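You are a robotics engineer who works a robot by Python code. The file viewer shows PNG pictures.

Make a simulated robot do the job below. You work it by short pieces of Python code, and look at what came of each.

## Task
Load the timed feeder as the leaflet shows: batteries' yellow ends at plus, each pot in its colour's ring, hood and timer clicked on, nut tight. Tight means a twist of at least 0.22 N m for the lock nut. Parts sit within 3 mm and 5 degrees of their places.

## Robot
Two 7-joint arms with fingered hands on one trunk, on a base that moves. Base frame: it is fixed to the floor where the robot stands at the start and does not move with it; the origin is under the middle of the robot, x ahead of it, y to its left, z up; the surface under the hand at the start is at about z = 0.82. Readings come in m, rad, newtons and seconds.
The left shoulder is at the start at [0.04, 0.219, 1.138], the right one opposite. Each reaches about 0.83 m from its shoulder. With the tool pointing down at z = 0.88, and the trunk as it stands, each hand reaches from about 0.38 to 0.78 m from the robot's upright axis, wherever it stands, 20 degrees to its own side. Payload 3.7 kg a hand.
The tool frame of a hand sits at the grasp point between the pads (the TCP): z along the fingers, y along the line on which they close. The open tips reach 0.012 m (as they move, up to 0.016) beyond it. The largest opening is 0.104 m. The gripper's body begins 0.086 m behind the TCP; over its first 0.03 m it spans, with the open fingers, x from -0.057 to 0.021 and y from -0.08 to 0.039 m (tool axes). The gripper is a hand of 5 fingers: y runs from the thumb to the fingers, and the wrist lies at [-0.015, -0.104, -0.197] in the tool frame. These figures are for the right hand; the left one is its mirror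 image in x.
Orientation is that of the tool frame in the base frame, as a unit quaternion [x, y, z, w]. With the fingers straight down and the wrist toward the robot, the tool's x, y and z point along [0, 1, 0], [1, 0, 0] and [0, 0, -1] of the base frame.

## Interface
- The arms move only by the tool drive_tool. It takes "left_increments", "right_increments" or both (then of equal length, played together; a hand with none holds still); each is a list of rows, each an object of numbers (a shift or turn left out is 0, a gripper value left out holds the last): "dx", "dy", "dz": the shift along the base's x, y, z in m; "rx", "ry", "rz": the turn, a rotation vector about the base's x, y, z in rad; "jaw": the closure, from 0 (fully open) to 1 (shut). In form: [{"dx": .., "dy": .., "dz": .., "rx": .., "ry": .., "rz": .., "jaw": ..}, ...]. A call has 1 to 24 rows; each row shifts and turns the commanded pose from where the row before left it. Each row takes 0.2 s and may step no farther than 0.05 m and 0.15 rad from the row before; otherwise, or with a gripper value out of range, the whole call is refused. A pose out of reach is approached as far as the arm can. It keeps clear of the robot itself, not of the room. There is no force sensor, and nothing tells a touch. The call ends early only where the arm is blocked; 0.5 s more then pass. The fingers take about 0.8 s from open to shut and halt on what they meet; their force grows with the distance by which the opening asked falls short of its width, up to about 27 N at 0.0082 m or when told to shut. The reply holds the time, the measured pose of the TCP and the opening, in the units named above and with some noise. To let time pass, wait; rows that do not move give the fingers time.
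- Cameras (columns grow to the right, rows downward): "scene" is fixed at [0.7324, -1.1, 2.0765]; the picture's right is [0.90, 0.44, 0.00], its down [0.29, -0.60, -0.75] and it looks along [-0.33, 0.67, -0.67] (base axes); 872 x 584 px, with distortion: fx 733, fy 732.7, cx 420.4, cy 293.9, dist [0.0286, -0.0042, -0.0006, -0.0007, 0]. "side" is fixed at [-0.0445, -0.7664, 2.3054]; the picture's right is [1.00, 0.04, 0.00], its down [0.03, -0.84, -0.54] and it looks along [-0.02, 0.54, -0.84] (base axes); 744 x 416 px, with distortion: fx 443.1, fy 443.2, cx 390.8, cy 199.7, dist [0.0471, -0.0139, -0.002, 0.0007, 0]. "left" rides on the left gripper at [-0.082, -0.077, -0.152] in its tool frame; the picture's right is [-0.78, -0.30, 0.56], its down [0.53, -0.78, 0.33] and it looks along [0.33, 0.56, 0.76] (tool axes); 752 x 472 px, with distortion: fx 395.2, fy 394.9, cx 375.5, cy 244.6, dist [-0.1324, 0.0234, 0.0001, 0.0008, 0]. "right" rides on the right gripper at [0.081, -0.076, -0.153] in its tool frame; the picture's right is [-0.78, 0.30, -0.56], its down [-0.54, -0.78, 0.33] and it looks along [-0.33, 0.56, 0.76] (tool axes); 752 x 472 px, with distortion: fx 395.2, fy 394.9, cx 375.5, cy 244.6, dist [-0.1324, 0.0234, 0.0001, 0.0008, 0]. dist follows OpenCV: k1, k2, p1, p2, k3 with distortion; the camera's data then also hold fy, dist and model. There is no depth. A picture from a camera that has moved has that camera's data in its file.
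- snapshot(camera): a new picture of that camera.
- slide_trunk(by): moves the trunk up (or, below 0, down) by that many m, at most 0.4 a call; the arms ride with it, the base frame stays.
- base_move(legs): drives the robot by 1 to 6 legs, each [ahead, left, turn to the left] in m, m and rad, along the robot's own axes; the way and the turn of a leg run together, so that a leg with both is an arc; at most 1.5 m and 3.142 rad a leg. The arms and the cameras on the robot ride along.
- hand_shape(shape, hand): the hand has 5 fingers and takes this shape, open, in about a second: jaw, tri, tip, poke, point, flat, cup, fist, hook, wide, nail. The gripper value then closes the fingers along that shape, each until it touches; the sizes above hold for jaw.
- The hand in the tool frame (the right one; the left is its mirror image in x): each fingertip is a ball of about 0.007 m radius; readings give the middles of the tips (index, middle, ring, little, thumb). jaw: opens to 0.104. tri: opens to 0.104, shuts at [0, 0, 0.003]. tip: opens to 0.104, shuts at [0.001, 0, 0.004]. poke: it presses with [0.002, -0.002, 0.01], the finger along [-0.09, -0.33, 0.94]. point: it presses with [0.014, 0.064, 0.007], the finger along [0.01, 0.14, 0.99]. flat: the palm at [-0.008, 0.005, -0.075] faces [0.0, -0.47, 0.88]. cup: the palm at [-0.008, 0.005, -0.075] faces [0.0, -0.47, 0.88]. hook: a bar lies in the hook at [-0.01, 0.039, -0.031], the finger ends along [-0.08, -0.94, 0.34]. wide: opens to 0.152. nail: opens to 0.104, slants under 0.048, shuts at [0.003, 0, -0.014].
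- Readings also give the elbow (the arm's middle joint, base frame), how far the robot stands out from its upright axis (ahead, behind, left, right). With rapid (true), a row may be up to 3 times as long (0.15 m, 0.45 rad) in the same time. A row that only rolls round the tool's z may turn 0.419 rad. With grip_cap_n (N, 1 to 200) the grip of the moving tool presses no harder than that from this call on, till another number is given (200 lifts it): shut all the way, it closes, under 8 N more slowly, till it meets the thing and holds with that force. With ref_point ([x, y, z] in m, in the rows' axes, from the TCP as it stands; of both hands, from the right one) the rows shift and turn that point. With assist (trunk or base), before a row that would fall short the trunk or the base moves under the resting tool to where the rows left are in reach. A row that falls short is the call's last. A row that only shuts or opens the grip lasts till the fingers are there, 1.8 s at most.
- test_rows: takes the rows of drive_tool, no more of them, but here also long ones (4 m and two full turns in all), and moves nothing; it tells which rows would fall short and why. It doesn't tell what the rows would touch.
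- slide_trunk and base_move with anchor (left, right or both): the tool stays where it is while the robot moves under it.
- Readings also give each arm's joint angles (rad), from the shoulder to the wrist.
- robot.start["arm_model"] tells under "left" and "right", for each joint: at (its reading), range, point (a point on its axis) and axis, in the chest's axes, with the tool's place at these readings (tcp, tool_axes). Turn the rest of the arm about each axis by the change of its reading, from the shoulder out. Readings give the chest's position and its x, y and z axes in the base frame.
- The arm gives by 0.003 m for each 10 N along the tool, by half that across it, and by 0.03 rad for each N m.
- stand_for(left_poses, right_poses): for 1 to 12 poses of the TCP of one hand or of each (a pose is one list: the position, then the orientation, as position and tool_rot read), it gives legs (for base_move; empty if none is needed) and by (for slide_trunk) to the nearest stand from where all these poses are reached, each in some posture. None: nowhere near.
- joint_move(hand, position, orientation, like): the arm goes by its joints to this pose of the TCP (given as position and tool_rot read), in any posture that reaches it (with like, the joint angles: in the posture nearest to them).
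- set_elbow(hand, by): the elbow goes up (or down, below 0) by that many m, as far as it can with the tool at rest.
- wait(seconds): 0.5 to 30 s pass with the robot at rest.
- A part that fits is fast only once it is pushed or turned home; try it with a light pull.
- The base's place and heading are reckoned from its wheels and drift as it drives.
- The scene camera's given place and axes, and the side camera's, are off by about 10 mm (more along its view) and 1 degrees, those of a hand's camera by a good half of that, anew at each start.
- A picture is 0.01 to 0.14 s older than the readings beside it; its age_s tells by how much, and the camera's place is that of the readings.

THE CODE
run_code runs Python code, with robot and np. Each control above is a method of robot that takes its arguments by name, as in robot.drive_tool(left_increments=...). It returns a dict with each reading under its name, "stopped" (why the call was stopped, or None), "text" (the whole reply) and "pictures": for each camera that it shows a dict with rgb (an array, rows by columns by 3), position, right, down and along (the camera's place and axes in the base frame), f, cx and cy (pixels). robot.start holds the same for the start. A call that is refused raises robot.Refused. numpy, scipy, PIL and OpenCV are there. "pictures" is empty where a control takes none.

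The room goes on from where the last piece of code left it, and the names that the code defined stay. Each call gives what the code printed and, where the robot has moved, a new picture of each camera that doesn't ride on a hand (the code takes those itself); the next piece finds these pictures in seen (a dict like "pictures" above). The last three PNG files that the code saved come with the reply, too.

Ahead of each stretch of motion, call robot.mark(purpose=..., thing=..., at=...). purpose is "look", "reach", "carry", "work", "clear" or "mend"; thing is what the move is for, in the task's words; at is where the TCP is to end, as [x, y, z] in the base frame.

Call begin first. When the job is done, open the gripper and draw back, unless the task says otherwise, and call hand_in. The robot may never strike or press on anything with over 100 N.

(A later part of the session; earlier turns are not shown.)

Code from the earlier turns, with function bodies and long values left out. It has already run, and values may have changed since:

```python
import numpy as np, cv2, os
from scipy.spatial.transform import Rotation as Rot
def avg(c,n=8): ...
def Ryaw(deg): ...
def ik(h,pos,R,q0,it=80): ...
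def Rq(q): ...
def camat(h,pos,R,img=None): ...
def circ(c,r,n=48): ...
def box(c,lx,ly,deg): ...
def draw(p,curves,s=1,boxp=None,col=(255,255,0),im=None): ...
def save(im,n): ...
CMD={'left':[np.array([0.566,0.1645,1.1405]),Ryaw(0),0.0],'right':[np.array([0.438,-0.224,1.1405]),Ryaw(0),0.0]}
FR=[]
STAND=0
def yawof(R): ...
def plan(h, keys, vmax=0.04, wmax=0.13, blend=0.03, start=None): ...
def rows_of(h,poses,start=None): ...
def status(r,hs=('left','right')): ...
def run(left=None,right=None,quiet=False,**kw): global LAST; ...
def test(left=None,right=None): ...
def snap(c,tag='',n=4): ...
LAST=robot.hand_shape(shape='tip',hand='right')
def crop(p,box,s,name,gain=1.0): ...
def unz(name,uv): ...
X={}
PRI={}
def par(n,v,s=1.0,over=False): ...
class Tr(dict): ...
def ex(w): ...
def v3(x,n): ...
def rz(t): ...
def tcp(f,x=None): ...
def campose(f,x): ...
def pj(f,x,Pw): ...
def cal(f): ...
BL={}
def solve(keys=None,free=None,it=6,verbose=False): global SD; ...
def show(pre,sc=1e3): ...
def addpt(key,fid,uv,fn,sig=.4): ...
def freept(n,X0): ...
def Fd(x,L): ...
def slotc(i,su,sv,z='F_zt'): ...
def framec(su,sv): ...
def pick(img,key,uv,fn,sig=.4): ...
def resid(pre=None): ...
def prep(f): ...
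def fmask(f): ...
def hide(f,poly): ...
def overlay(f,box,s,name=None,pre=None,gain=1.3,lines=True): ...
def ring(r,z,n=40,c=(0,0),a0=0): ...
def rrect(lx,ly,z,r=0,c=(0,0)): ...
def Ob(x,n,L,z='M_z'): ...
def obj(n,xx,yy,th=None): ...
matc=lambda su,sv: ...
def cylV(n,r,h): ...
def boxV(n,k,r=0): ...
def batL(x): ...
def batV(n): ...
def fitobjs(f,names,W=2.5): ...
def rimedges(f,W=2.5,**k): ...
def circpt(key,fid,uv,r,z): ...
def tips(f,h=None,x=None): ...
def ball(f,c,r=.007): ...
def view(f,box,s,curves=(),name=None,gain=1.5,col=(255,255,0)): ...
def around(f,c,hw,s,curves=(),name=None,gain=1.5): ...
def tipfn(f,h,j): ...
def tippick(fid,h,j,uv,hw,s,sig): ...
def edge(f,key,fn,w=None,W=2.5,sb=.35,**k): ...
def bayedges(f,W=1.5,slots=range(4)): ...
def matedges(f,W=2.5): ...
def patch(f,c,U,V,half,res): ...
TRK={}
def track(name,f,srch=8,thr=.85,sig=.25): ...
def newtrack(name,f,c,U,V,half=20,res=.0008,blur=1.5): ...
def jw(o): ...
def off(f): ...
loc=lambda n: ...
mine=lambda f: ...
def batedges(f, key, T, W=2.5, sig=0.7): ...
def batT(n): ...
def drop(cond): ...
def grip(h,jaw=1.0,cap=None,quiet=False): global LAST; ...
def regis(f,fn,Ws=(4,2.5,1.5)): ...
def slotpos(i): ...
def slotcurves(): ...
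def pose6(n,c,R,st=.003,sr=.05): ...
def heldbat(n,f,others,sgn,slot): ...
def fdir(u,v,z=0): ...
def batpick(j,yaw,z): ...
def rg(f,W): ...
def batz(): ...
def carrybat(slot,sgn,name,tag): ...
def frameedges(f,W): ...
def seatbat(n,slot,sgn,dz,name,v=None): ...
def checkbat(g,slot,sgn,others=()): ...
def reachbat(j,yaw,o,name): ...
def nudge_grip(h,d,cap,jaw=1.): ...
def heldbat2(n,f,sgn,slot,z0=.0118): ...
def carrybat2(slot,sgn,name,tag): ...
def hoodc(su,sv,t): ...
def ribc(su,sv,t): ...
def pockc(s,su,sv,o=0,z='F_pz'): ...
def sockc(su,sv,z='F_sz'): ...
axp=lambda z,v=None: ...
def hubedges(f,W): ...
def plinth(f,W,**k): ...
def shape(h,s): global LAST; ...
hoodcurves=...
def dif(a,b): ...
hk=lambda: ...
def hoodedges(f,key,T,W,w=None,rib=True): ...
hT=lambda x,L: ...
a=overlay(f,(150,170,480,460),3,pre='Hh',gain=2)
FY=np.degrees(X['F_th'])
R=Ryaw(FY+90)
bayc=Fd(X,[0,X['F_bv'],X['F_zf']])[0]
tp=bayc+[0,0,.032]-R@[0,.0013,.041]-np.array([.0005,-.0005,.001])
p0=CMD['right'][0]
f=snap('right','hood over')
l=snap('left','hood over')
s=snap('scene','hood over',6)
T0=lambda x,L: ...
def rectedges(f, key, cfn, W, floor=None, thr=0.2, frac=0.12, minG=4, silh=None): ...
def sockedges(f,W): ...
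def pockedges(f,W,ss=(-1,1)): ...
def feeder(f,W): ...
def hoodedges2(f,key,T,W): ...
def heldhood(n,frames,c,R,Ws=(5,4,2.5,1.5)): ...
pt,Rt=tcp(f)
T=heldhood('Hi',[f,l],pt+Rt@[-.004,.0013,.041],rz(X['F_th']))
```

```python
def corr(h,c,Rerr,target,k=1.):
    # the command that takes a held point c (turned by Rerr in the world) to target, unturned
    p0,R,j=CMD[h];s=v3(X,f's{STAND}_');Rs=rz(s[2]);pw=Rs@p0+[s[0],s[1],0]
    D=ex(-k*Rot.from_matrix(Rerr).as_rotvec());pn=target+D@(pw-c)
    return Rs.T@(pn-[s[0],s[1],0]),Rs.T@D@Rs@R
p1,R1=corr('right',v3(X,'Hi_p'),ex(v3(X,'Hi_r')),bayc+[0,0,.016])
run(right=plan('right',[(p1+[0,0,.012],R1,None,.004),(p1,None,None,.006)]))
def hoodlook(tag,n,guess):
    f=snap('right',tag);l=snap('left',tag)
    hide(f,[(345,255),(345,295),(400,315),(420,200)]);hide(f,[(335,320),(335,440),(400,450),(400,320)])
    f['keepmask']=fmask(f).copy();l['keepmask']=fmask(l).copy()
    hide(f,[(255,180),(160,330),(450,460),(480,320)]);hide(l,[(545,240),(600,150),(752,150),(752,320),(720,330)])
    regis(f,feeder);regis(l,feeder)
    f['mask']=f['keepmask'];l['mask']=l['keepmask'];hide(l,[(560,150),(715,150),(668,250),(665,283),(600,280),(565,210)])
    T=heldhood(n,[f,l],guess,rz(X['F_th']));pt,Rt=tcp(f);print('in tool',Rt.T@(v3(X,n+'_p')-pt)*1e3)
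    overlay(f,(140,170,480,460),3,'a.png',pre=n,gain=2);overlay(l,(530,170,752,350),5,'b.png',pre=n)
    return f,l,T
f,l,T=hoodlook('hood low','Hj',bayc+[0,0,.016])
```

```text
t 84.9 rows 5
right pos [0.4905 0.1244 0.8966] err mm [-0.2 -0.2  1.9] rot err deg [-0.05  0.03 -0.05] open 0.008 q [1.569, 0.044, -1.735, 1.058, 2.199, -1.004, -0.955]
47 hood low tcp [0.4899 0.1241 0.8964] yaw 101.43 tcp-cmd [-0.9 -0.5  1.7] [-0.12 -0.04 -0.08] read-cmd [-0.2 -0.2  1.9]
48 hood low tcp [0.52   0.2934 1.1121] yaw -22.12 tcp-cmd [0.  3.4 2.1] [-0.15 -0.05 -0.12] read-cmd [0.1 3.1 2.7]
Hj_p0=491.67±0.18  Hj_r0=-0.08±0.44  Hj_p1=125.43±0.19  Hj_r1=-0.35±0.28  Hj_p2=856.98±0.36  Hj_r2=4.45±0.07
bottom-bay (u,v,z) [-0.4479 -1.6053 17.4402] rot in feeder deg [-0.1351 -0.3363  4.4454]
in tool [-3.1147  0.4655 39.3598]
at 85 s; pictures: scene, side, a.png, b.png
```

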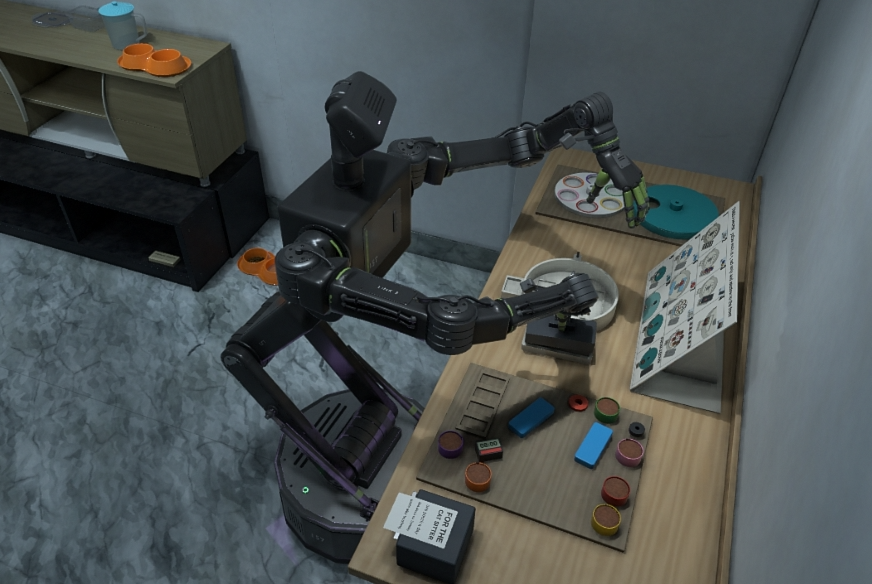

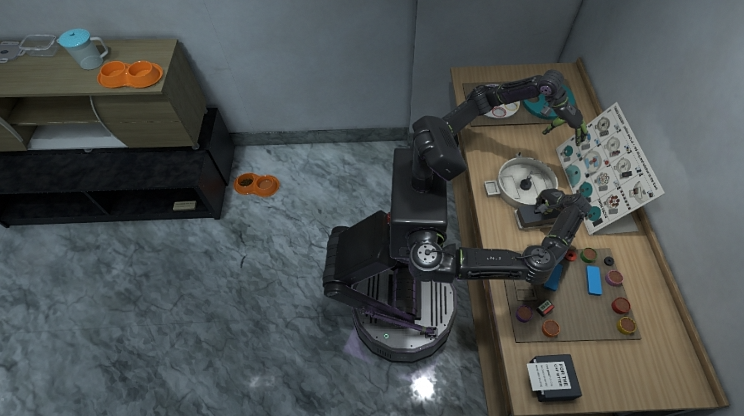

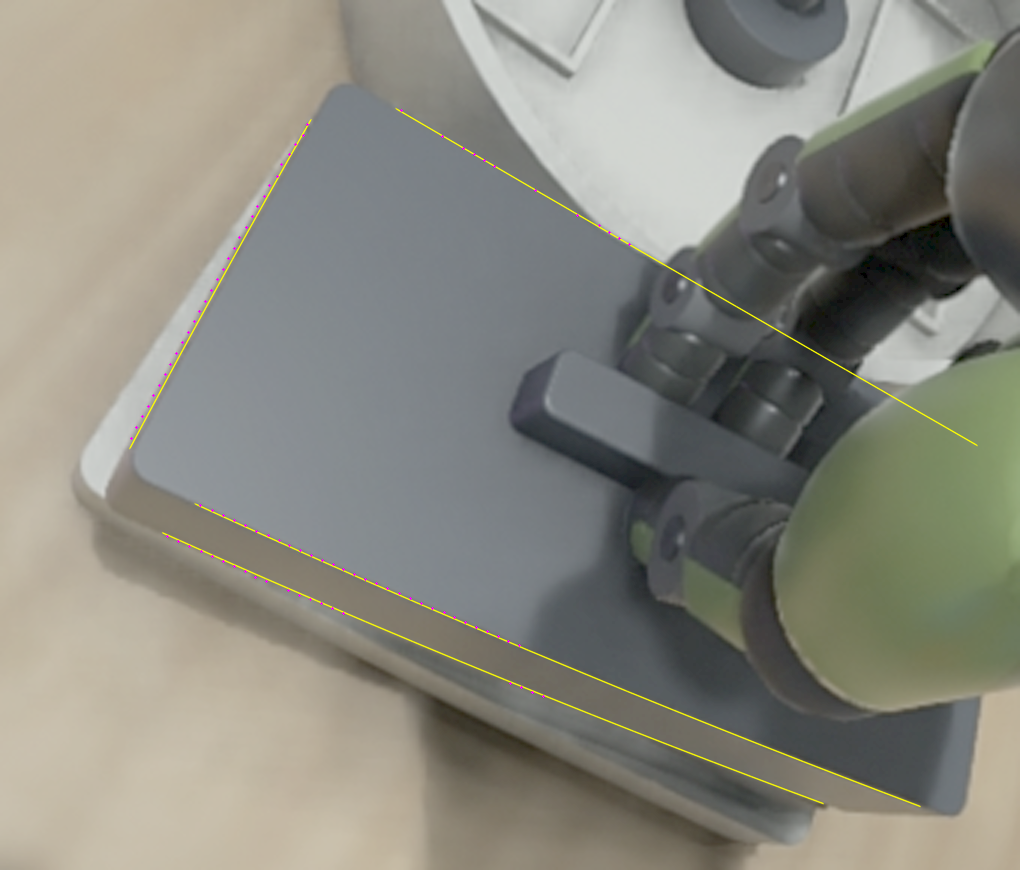

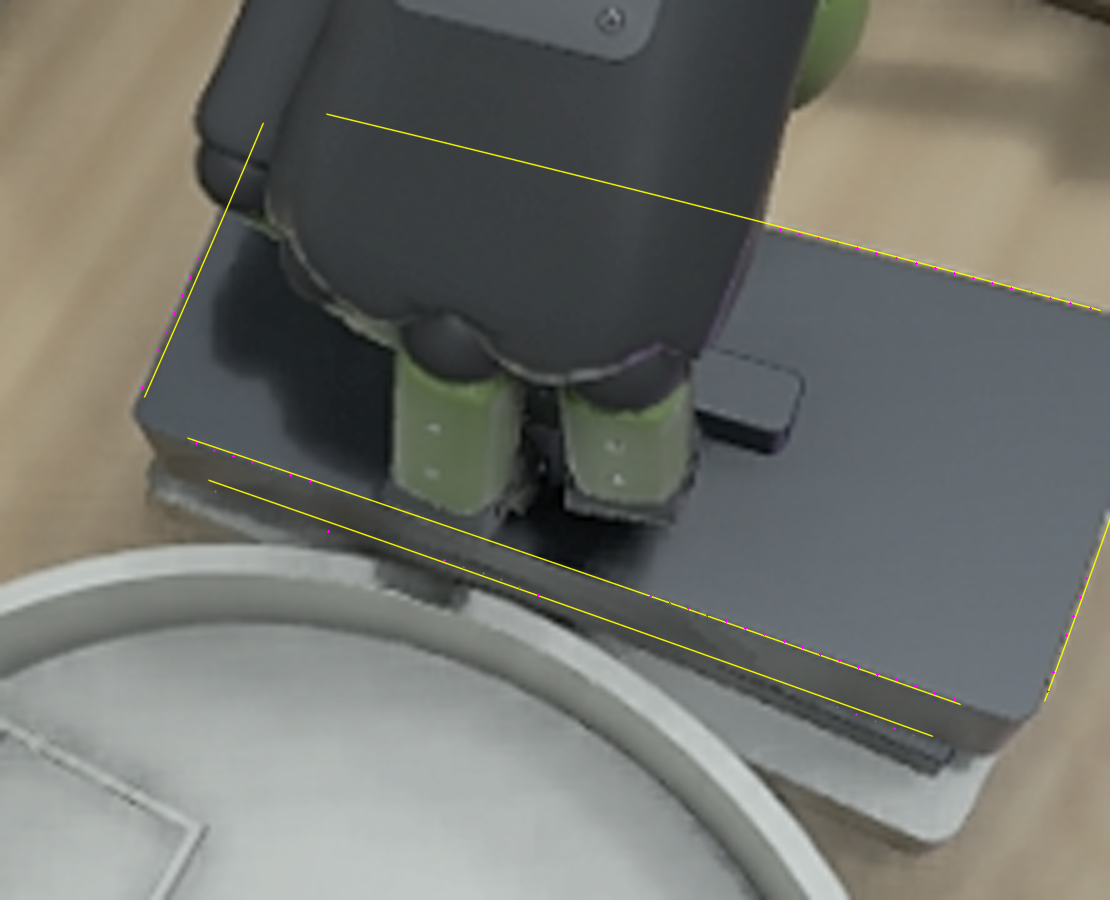

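```python
print(LAST['right_fingertips'])
p1,R1=corr('right',v3(X,'Hj_p'),ex(v3(X,'Hj_r')*[0,0,1]),bayc+[0,0,.016])
run(right=plan('right',[(p1,R1,None,.004)],wmax=.035));print(LAST['right_fingertips'])
f,l,T=hoodlook('hood low2','Hk',bayc+[0,0,.016])
```

```text
[[0.0088, 0.0115, 0.0032], [-0.0104, 0.0127, 0.0035], [-0.0248, -0.0044, -0.066], [-0.0361, -0.0062, -0.0706], [-0.0026, -0.0102, 0.0017]]
t 85.9 rows 4
right pos [0.4904 0.1256 0.8963] err mm [-0.4 -0.7  3. ] rot err deg [-0.12  0.17  0.03] open 0.0078 q [1.595, 0.056, -1.778, 1.101, 2.204, -0.93, -0.867]
[[0.0092, 0.01, 0.0033], [-0.0102, 0.0119, 0.004], [-0.0248, -0.0044, -0.066], [-0.0361, -0.0062, -0.0706], [-0.0026, -0.0102, 0.0017]]
49 hood low2 tcp [0.4894 0.1252 0.8961] yaw 97.23 tcp-cmd [-1.5 -1.1  2.9] [-0.13  0.16  0.16] read-cmd [-0.4 -0.7  3. ]
50 hood low2 tcp [0.5197 0.2931 1.1125] yaw -22.13 tcp-cmd [-0.3  3.1  2.5] [-0.15 -0.07 -0.13] read-cmd [-0.1  3.   2.8]
Hk_p0=491.62±0.21  Hk_r0=0.07±0.55  Hk_p1=126.82±0.27  Hk_r1=0.60±0.38  Hk_p2=856.60±0.41  Hk_r2=3.85±0.09
bottom-bay (u,v,z) [-0.2548 -0.2283 17.0574] rot in feeder deg [0.1712 0.5814 3.8474]
in tool [-3.6662  0.8451 39.4647]
at 86 s; pictures: scene, side, a.png, b.png
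```

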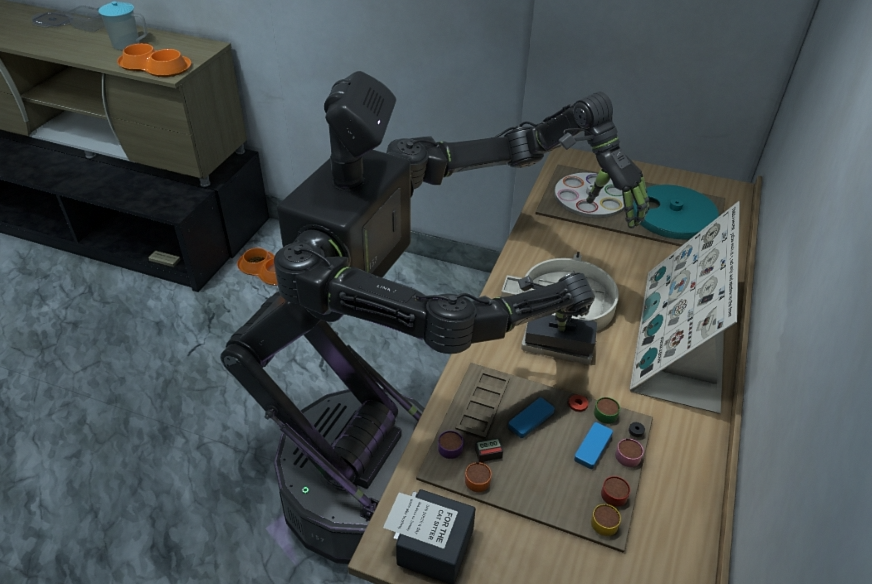

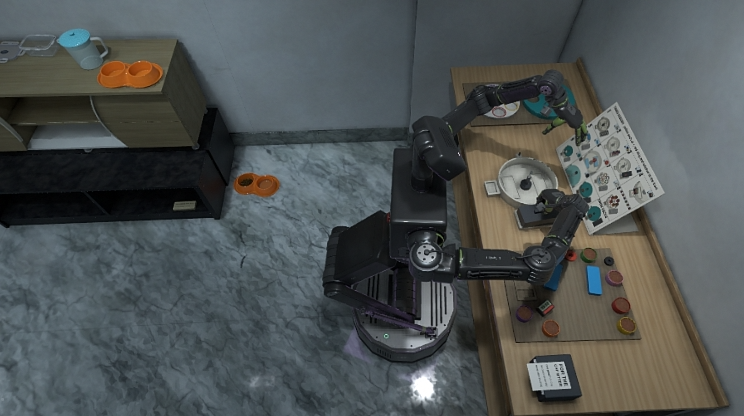

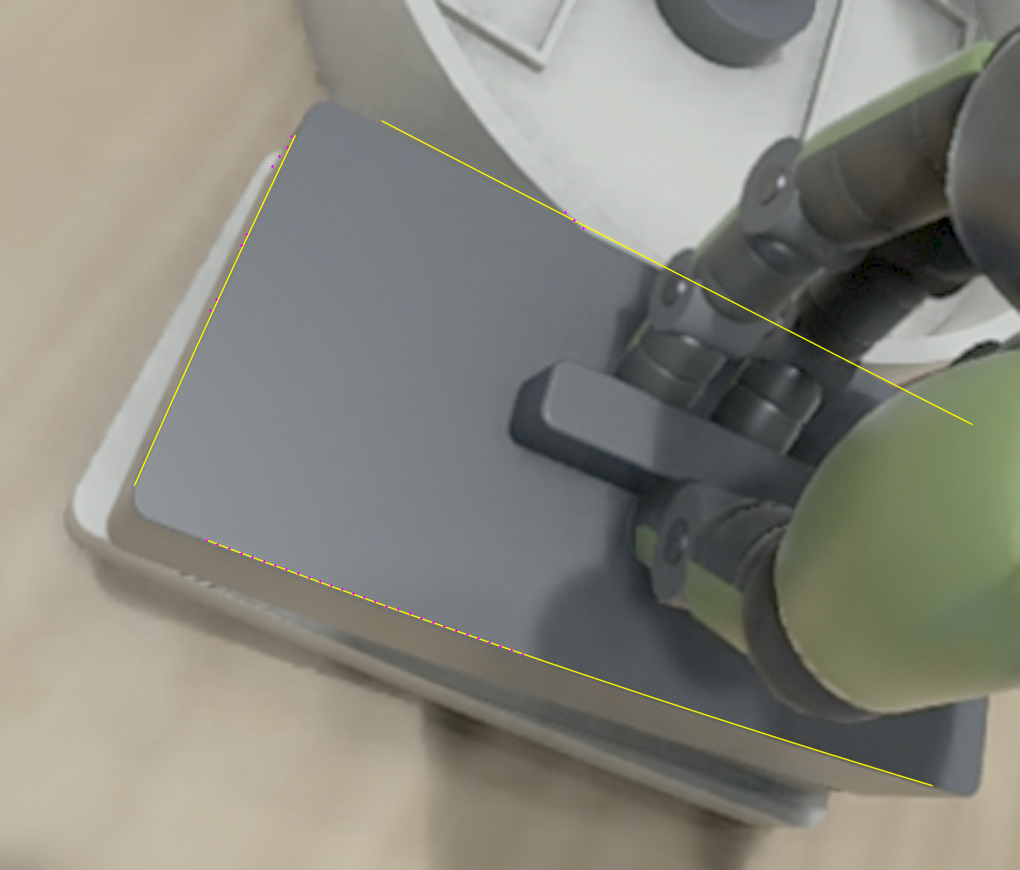

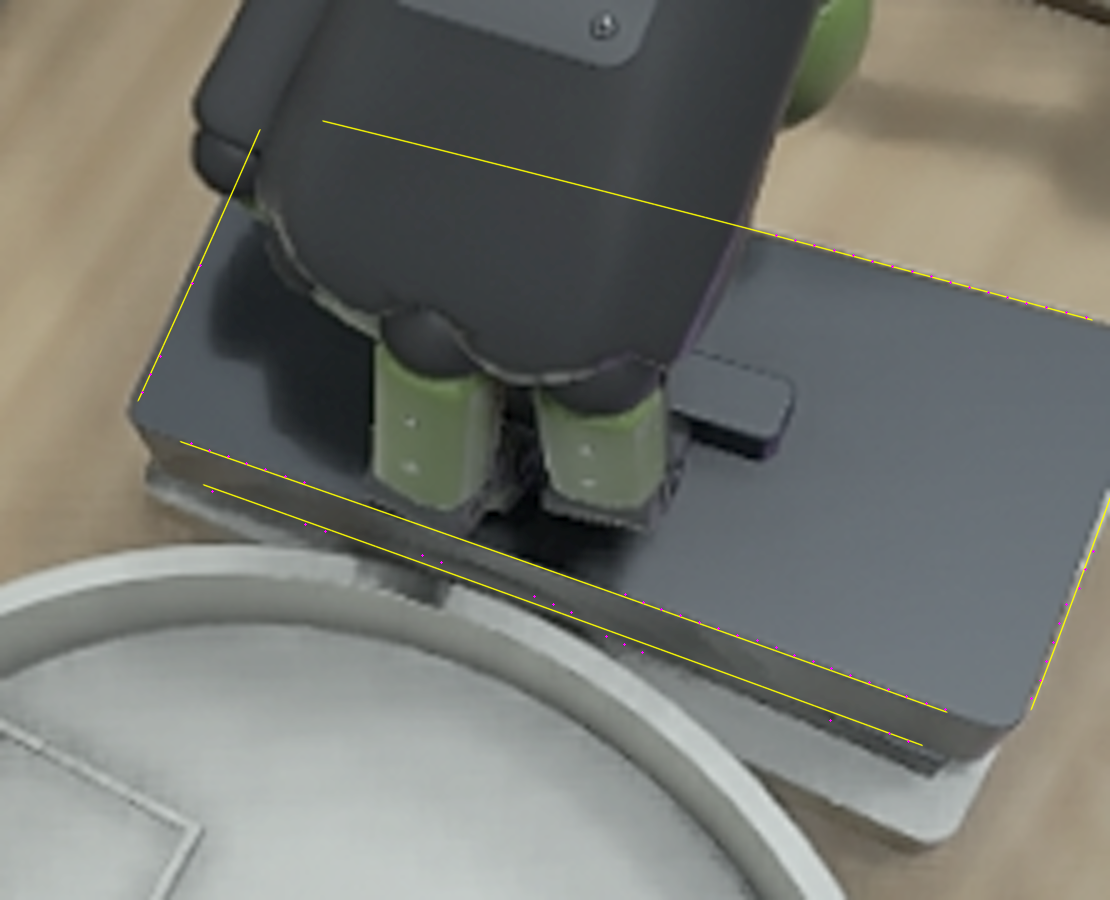

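```python
X['hood_h']=.0312;PRI['hood_h']=(.0312,.0005)
robot.mark(purpose='mend',thing='hood',at=[.490,.125,.901])
p0,R,j=CMD['right']
run(right=plan('right',[(p0+[0,0,.0065],None,None,.005)]));print(LAST['right_fingertips'])
f,l,T=hoodlook('hood free','Hl',bayc+[0,0,.019])
```

```text
t 86.9 rows 3
right pos [0.4897 0.1267 0.9007] err mm [-1.1  0.4  0.9] rot err deg [-0.12  0.17  0.03] open 0.0081 q [1.604, 0.058, -1.773, 1.11, 2.201, -0.935, -0.855]
[[0.0071, 0.0112, 0.0031], [-0.0098, 0.0114, 0.0031], [-0.0248, -0.0044, -0.066], [-0.0361, -0.0062, -0.0706], [-0.0026, -0.0102, 0.0017]]
51 hood free tcp [0.4899 0.1262 0.9009] yaw 97.04 tcp-cmd [-1.  -0.2  1.1] [-0.25  0.15 -0.03] read-cmd [-1.1  0.4  0.9]
52 hood free tcp [0.52   0.2932 1.1122] yaw -22.13 tcp-cmd [0.  3.2 2.2] [-0.14 -0.05 -0.13] read-cmd [0.1 3.  2.8]
Hl_p0=490.96±0.20  Hl_r0=0.24±0.42  Hl_p1=127.39±0.20  Hl_r1=0.88±0.31  Hl_p2=857.37±0.36  Hl_r2=0.47±0.08
bottom-bay (u,v,z) [-0.815   0.4538 17.8277] rot in feeder deg [0.3868 0.831  0.4702]
in tool [-2.5995  0.6627 43.4388]
at 87 s; pictures: scene, side, a.png, b.png
```

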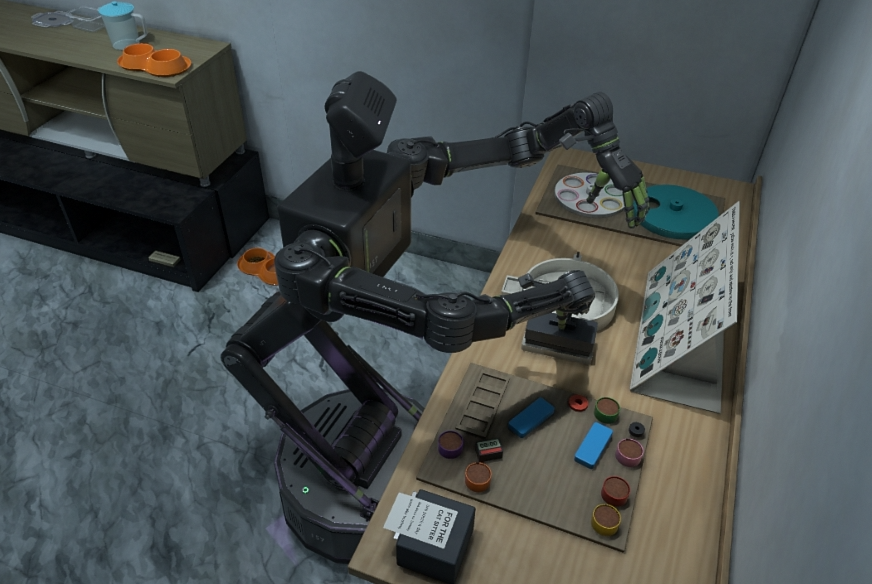

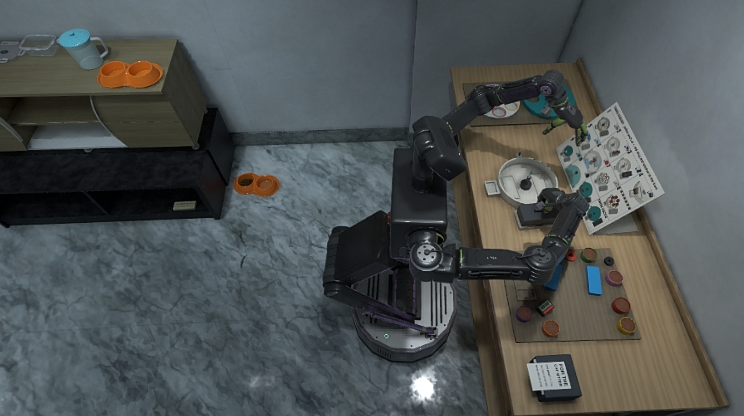

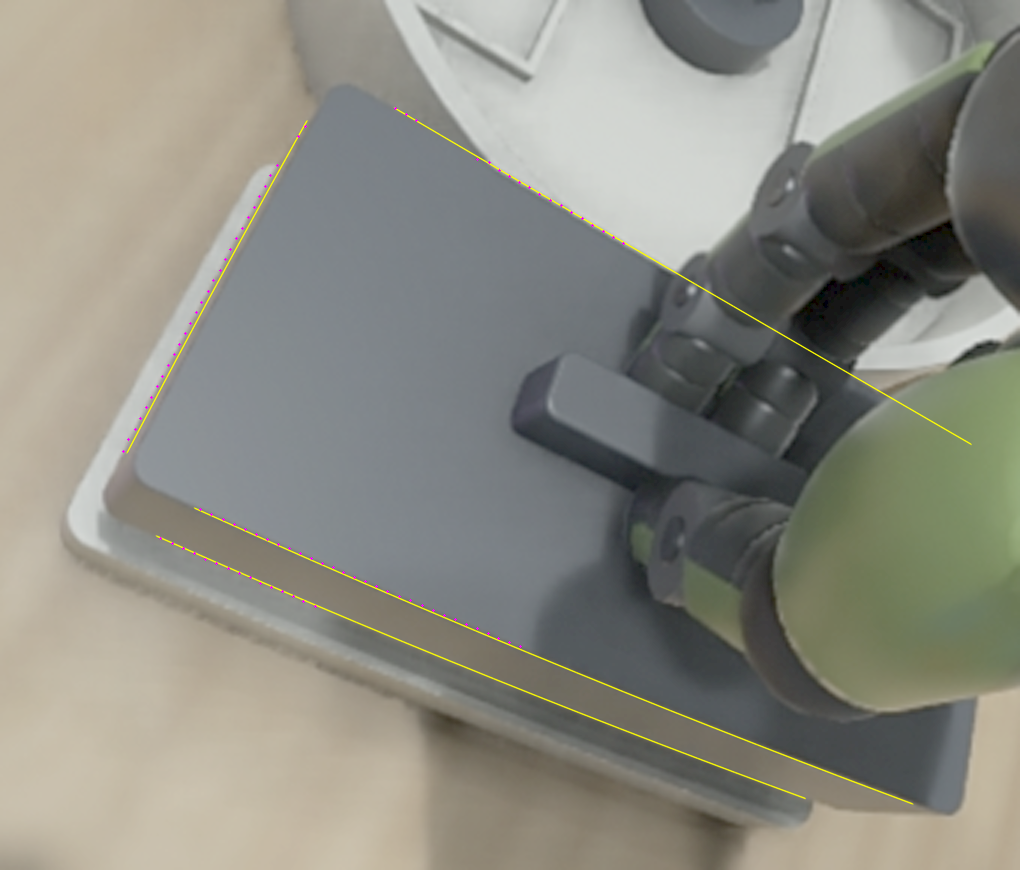

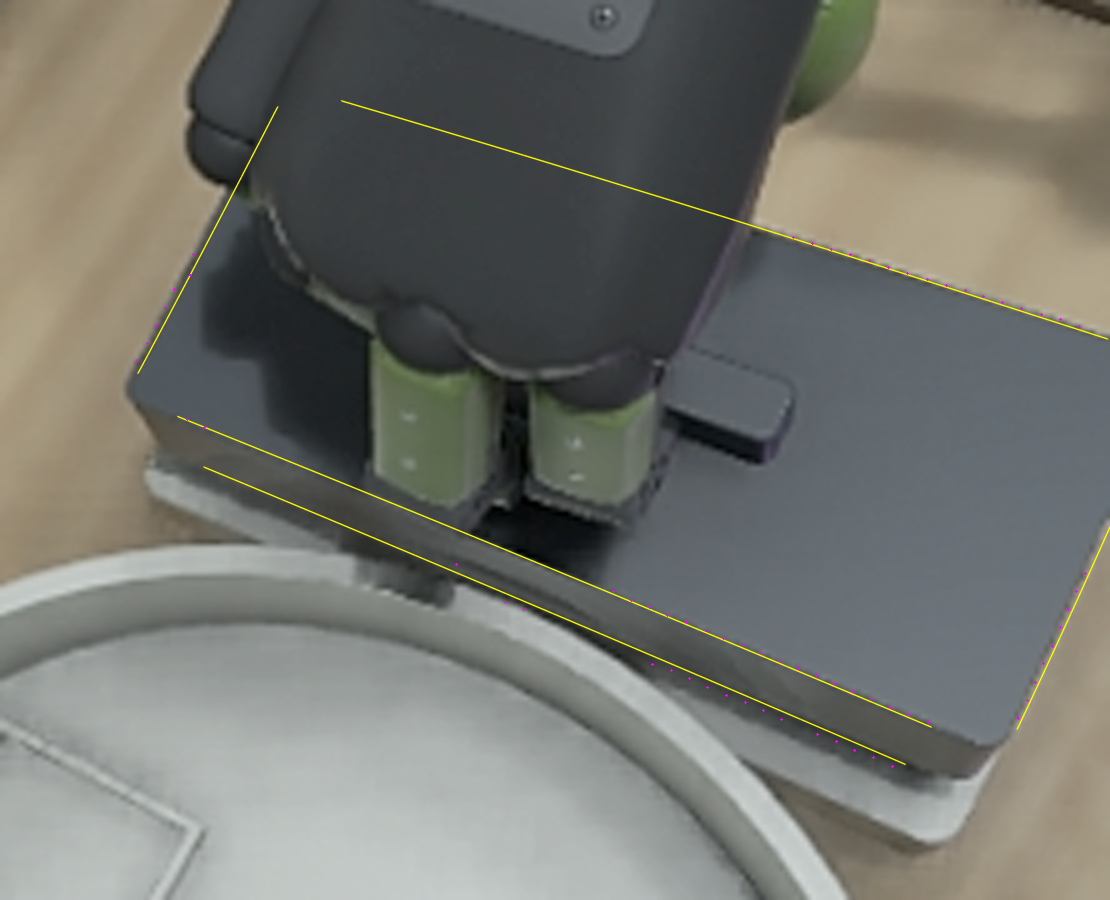

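```python
robot.mark(purpose='carry',thing='hood',at=[.490,.126,.888])
p1,R1=corr('right',v3(X,'Hl_p'),ex(v3(X,'Hl_r')*[.7,.7,1]),bayc+[0,0,.0165])
run(right=plan('right',[(p1,R1,None,.002),(p1-[0,0,.0095],None,None,.004)]));print(LAST['right_fingertips'])
f,l,T=hoodlook('hood in','Hm',bayc+[0,0,.008])
```

```text
t 88.1 rows 5
right pos [0.4917 0.1272 0.8894] err mm [0.4 1.1 0.5] rot err deg [-0.13 -0.14  0.04] open 0.008 q [1.59, 0.058, -1.785, 1.122, 2.173, -0.902, -0.843]
[[0.0071, 0.0112, 0.0031], [-0.0098, 0.0114, 0.0031], [-0.0248, -0.0044, -0.066], [-0.0361, -0.0062, -0.0706], [-0.0023, -0.0095, 0.0017]]
53 hood in tcp [0.4901 0.1269 0.8901] yaw 96.60 tcp-cmd [-1.2  0.7  1.2] [-0.22 -0.1  -0.01] read-cmd [0.4 1.1 0.5]
54 hood in tcp [0.5199 0.2934 1.1122] yaw -22.12 tcp-cmd [-0.1  3.4  2.2] [-0.14 -0.05 -0.12] read-cmd [0.2 3.  2.6]
Hm_p0=492.21±0.21  Hm_r0=-0.80±0.42  Hm_p1=127.70±0.20  Hm_r1=0.67±0.35  Hm_p2=847.26±0.37  Hm_r2=0.05±0.09
bottom-bay (u,v,z) [0.4757 0.5386 7.7238] rot in feeder deg [-0.6773  0.7977  0.0477]
in tool [-2.9468  0.3518 42.8333]
at 88 s; pictures: scene, side, a.png, b.png
```

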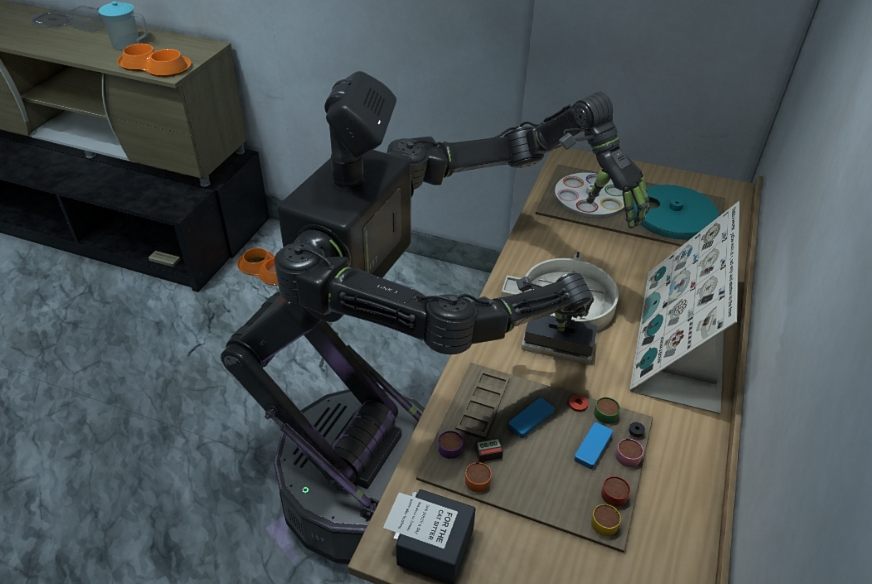

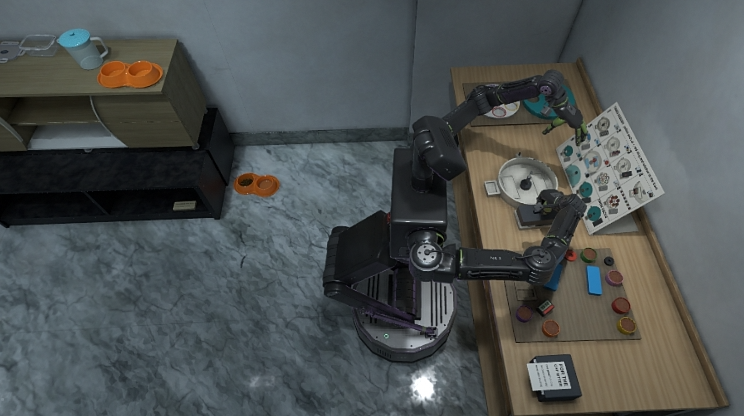

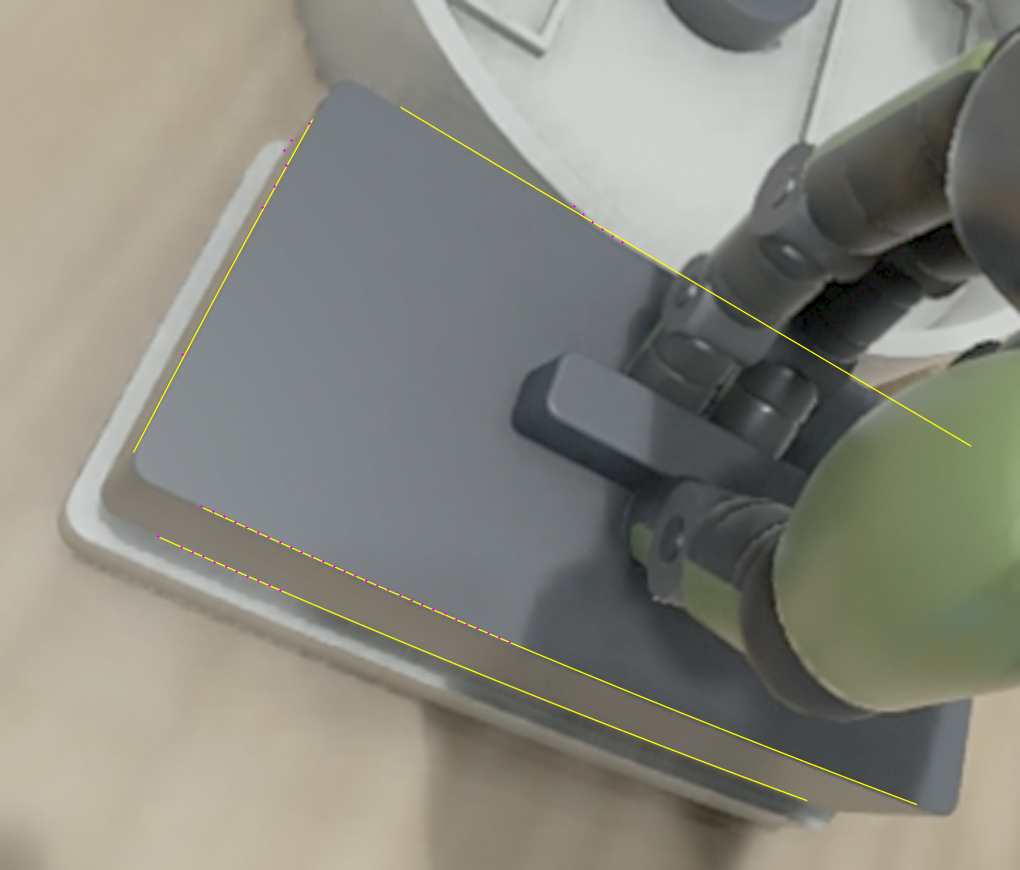

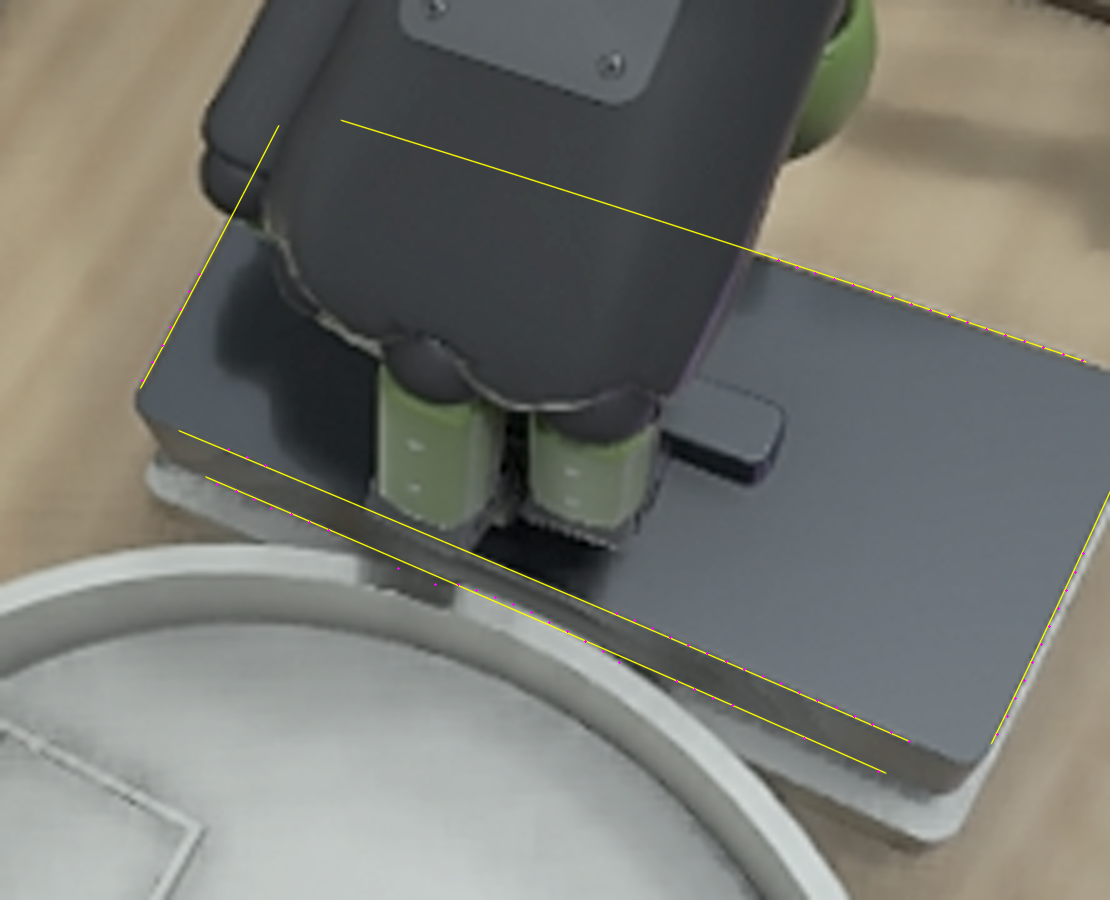

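```python
robot.mark(purpose='work',thing='hood',at=[.490,.127,.882])
p0=CMD['right'][0].copy();PH=p0-[0,0,.0077]
run(right=plan('right',[(PH-[0,0,.0065],None,None,.004)]));print(LAST['right_fingertips'])
f,l,T=hoodlook('hood press','Hn',bayc+[0,0,.001])
```

```text
t 89.5 rows 6
right pos [0.4902 0.1265 0.8831] err mm [-1.1  0.4  8.4] rot err deg [ 0.1  -0.12  0.15] open 0.008 q [1.569, 0.056, -1.782, 1.11, 2.162, -0.899, -0.857]
[[0.0074, 0.0103, 0.0034], [-0.0098, 0.0114, 0.0031], [-0.0248, -0.0044, -0.066], [-0.0361, -0.0062, -0.0706], [-0.0023, -0.0095, 0.0017]]
55 hood press tcp [0.4895 0.126  0.8823] yaw 96.66 tcp-cmd [-1.7 -0.1  7.5] [-0.03 -0.22  0.05] read-cmd [-1.1  0.4  8.4]
56 hood press tcp [0.5189 0.2928 1.113 ] yaw -22.13 tcp-cmd [-1.1  2.8  3. ] [-0.12 -0.09 -0.13] read-cmd [-0.2  2.1  2.4]
Hn_p0=491.13±0.20  Hn_r0=0.09±0.44  Hn_p1=126.94±0.21  Hn_r1=-0.24±0.33  Hn_p2=839.68±0.51  Hn_r2=-0.18±0.07
bottom-bay (u,v,z) [-0.7251 -0.0174  0.1396] rot in feeder deg [ 0.0511 -0.2512 -0.1753]
in tool [-2.3074  0.3859 42.5581]
at 90 s; pictures: scene, side, a.png, b.png
```

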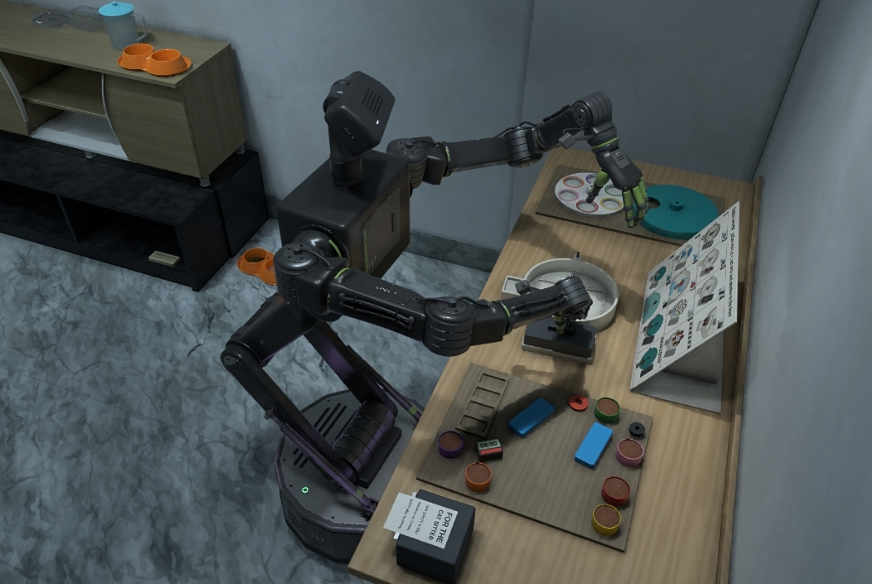

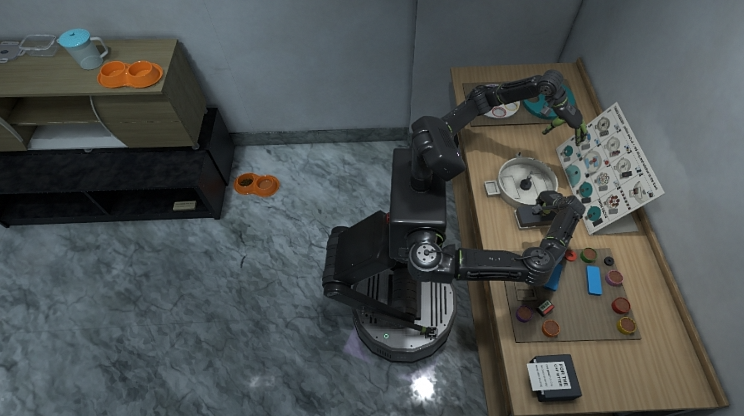

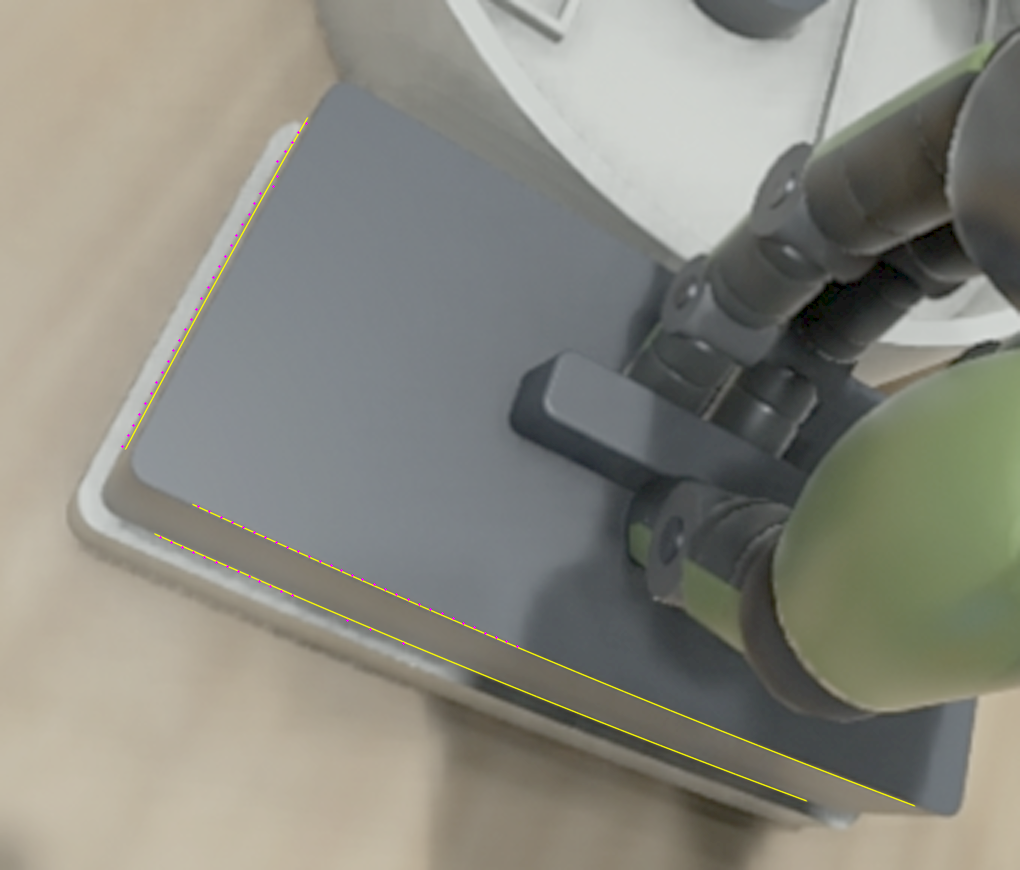

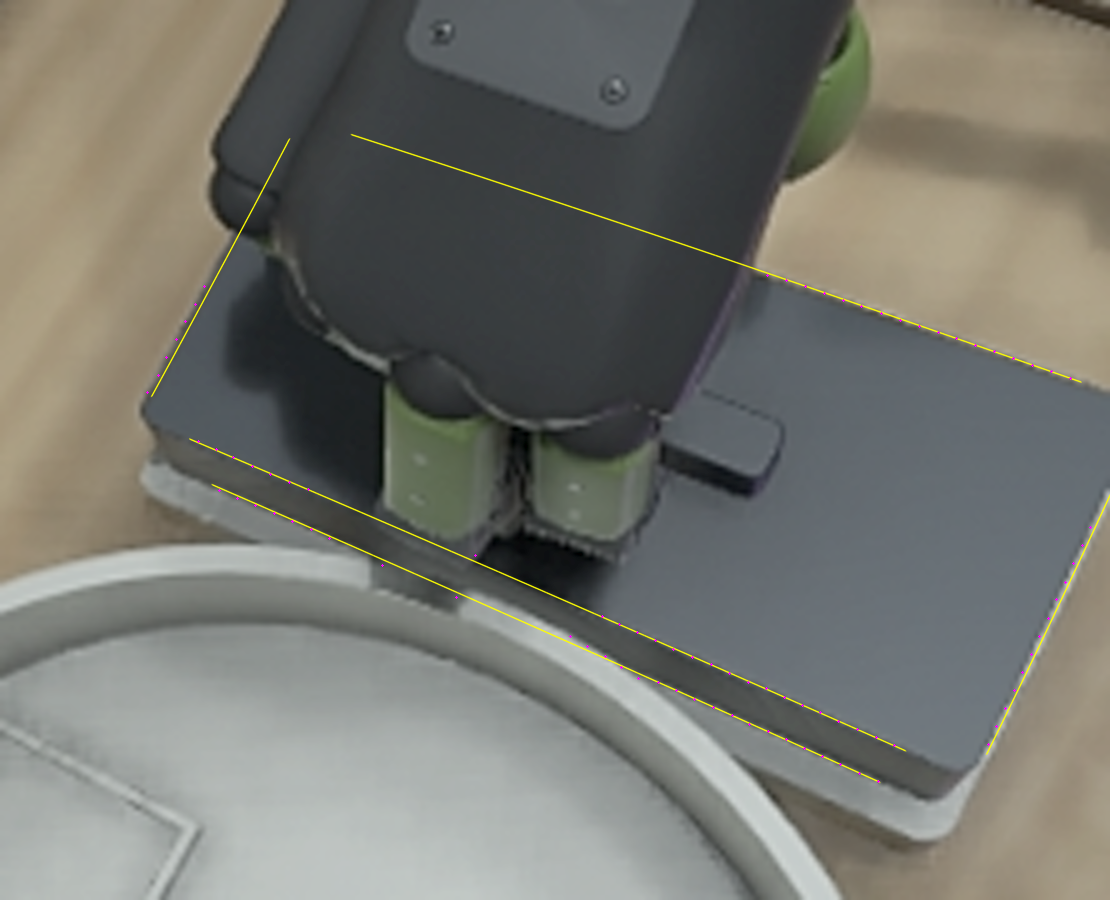

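```python
run(right=plan('right',[(PH+[0,0,.0021],None,None,.005)]));print(LAST['right_fingertips'])
f,l,T=hoodlook('hood pull','Ho',bayc+[0,0,.001])
def flow(a,b,box):
    x0,y0,x1,y1=box;A,B=[cv2.cvtColor(q['rgb'][y0:y1,x0:x1],cv2.COLOR_RGB2GRAY).astype(np.float32) for q in(a,b)]
    w=np.eye(2,3,dtype=np.float32);cc,w=cv2.findTransformECC(A,B,w,cv2.MOTION_TRANSLATION,(3,100,1e-6),None,3);return w[:,2],round(cc,3)
print('plinth corner, press->pull',flow(FR[55],f,(155,325,182,362)),'in->press',flow(FR[53],FR[55],(152,325,178,362)))
print('rib',flow(FR[55],f,(300,280,340,325)),'hub',flow(FR[55],f,(350,130,420,190)),'hub in->press',flow(FR[53],FR[55],(350,130,420,195)))
```

```text
t 90.5 rows 4
right pos [0.49   0.1263 0.8834] err mm [-1.3  0.2  0.1] rot err deg [-0.03 -0.02  0.16] open 0.0078 q [1.571, 0.063, -1.778, 1.122, 2.159, -0.901, -0.85]
[[0.0072, 0.0112, 0.0036], [-0.0098, 0.0114, 0.0031], [-0.0248, -0.0044, -0.066], [-0.0361, -0.0062, -0.0706], [-0.0023, -0.0095, 0.0017]]
57 hood pull tcp [0.4894 0.126  0.8824] yaw 96.75 tcp-cmd [-1.9 -0.2 -0.9] [-0.19 -0.02  0.14] read-cmd [-1.3  0.2  0.1]
58 hood pull tcp [0.5206 0.2937 1.1118] yaw -22.11 tcp-cmd [0.6 3.7 1.8] [-0.15  0.02 -0.11] read-cmd [1.2 3.4 2.6]
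Ho_p0=491.13±0.21  Ho_r0=0.10±0.44  Ho_p1=127.03±0.22  Ho_r1=0.05±0.33  Ho_p2=839.73±0.51  Ho_r2=-0.15±0.07
bottom-bay (u,v,z) [-0.7026  0.066   0.1883] rot in feeder deg [ 0.1074  0.0348 -0.1511]
in tool [-2.6177  0.5871 42.6726]
plinth corner, press->pull (array([ 0.3302, -0.4803], dtype=float32), 0.929) in->press (array([ 2.7705, -3.3469], dtype=float32), 0.876)
rib (array([-0.2497, -0.2011], dtype=float32), 0.985) hub (array([0.8853, 0.1802], dtype=float32), 0.995) hub in->press (array([ 6.2076, -4.3684], dtype=float32), 0.991)
at 91 s; pictures: scene, side, a.png, b.png
```

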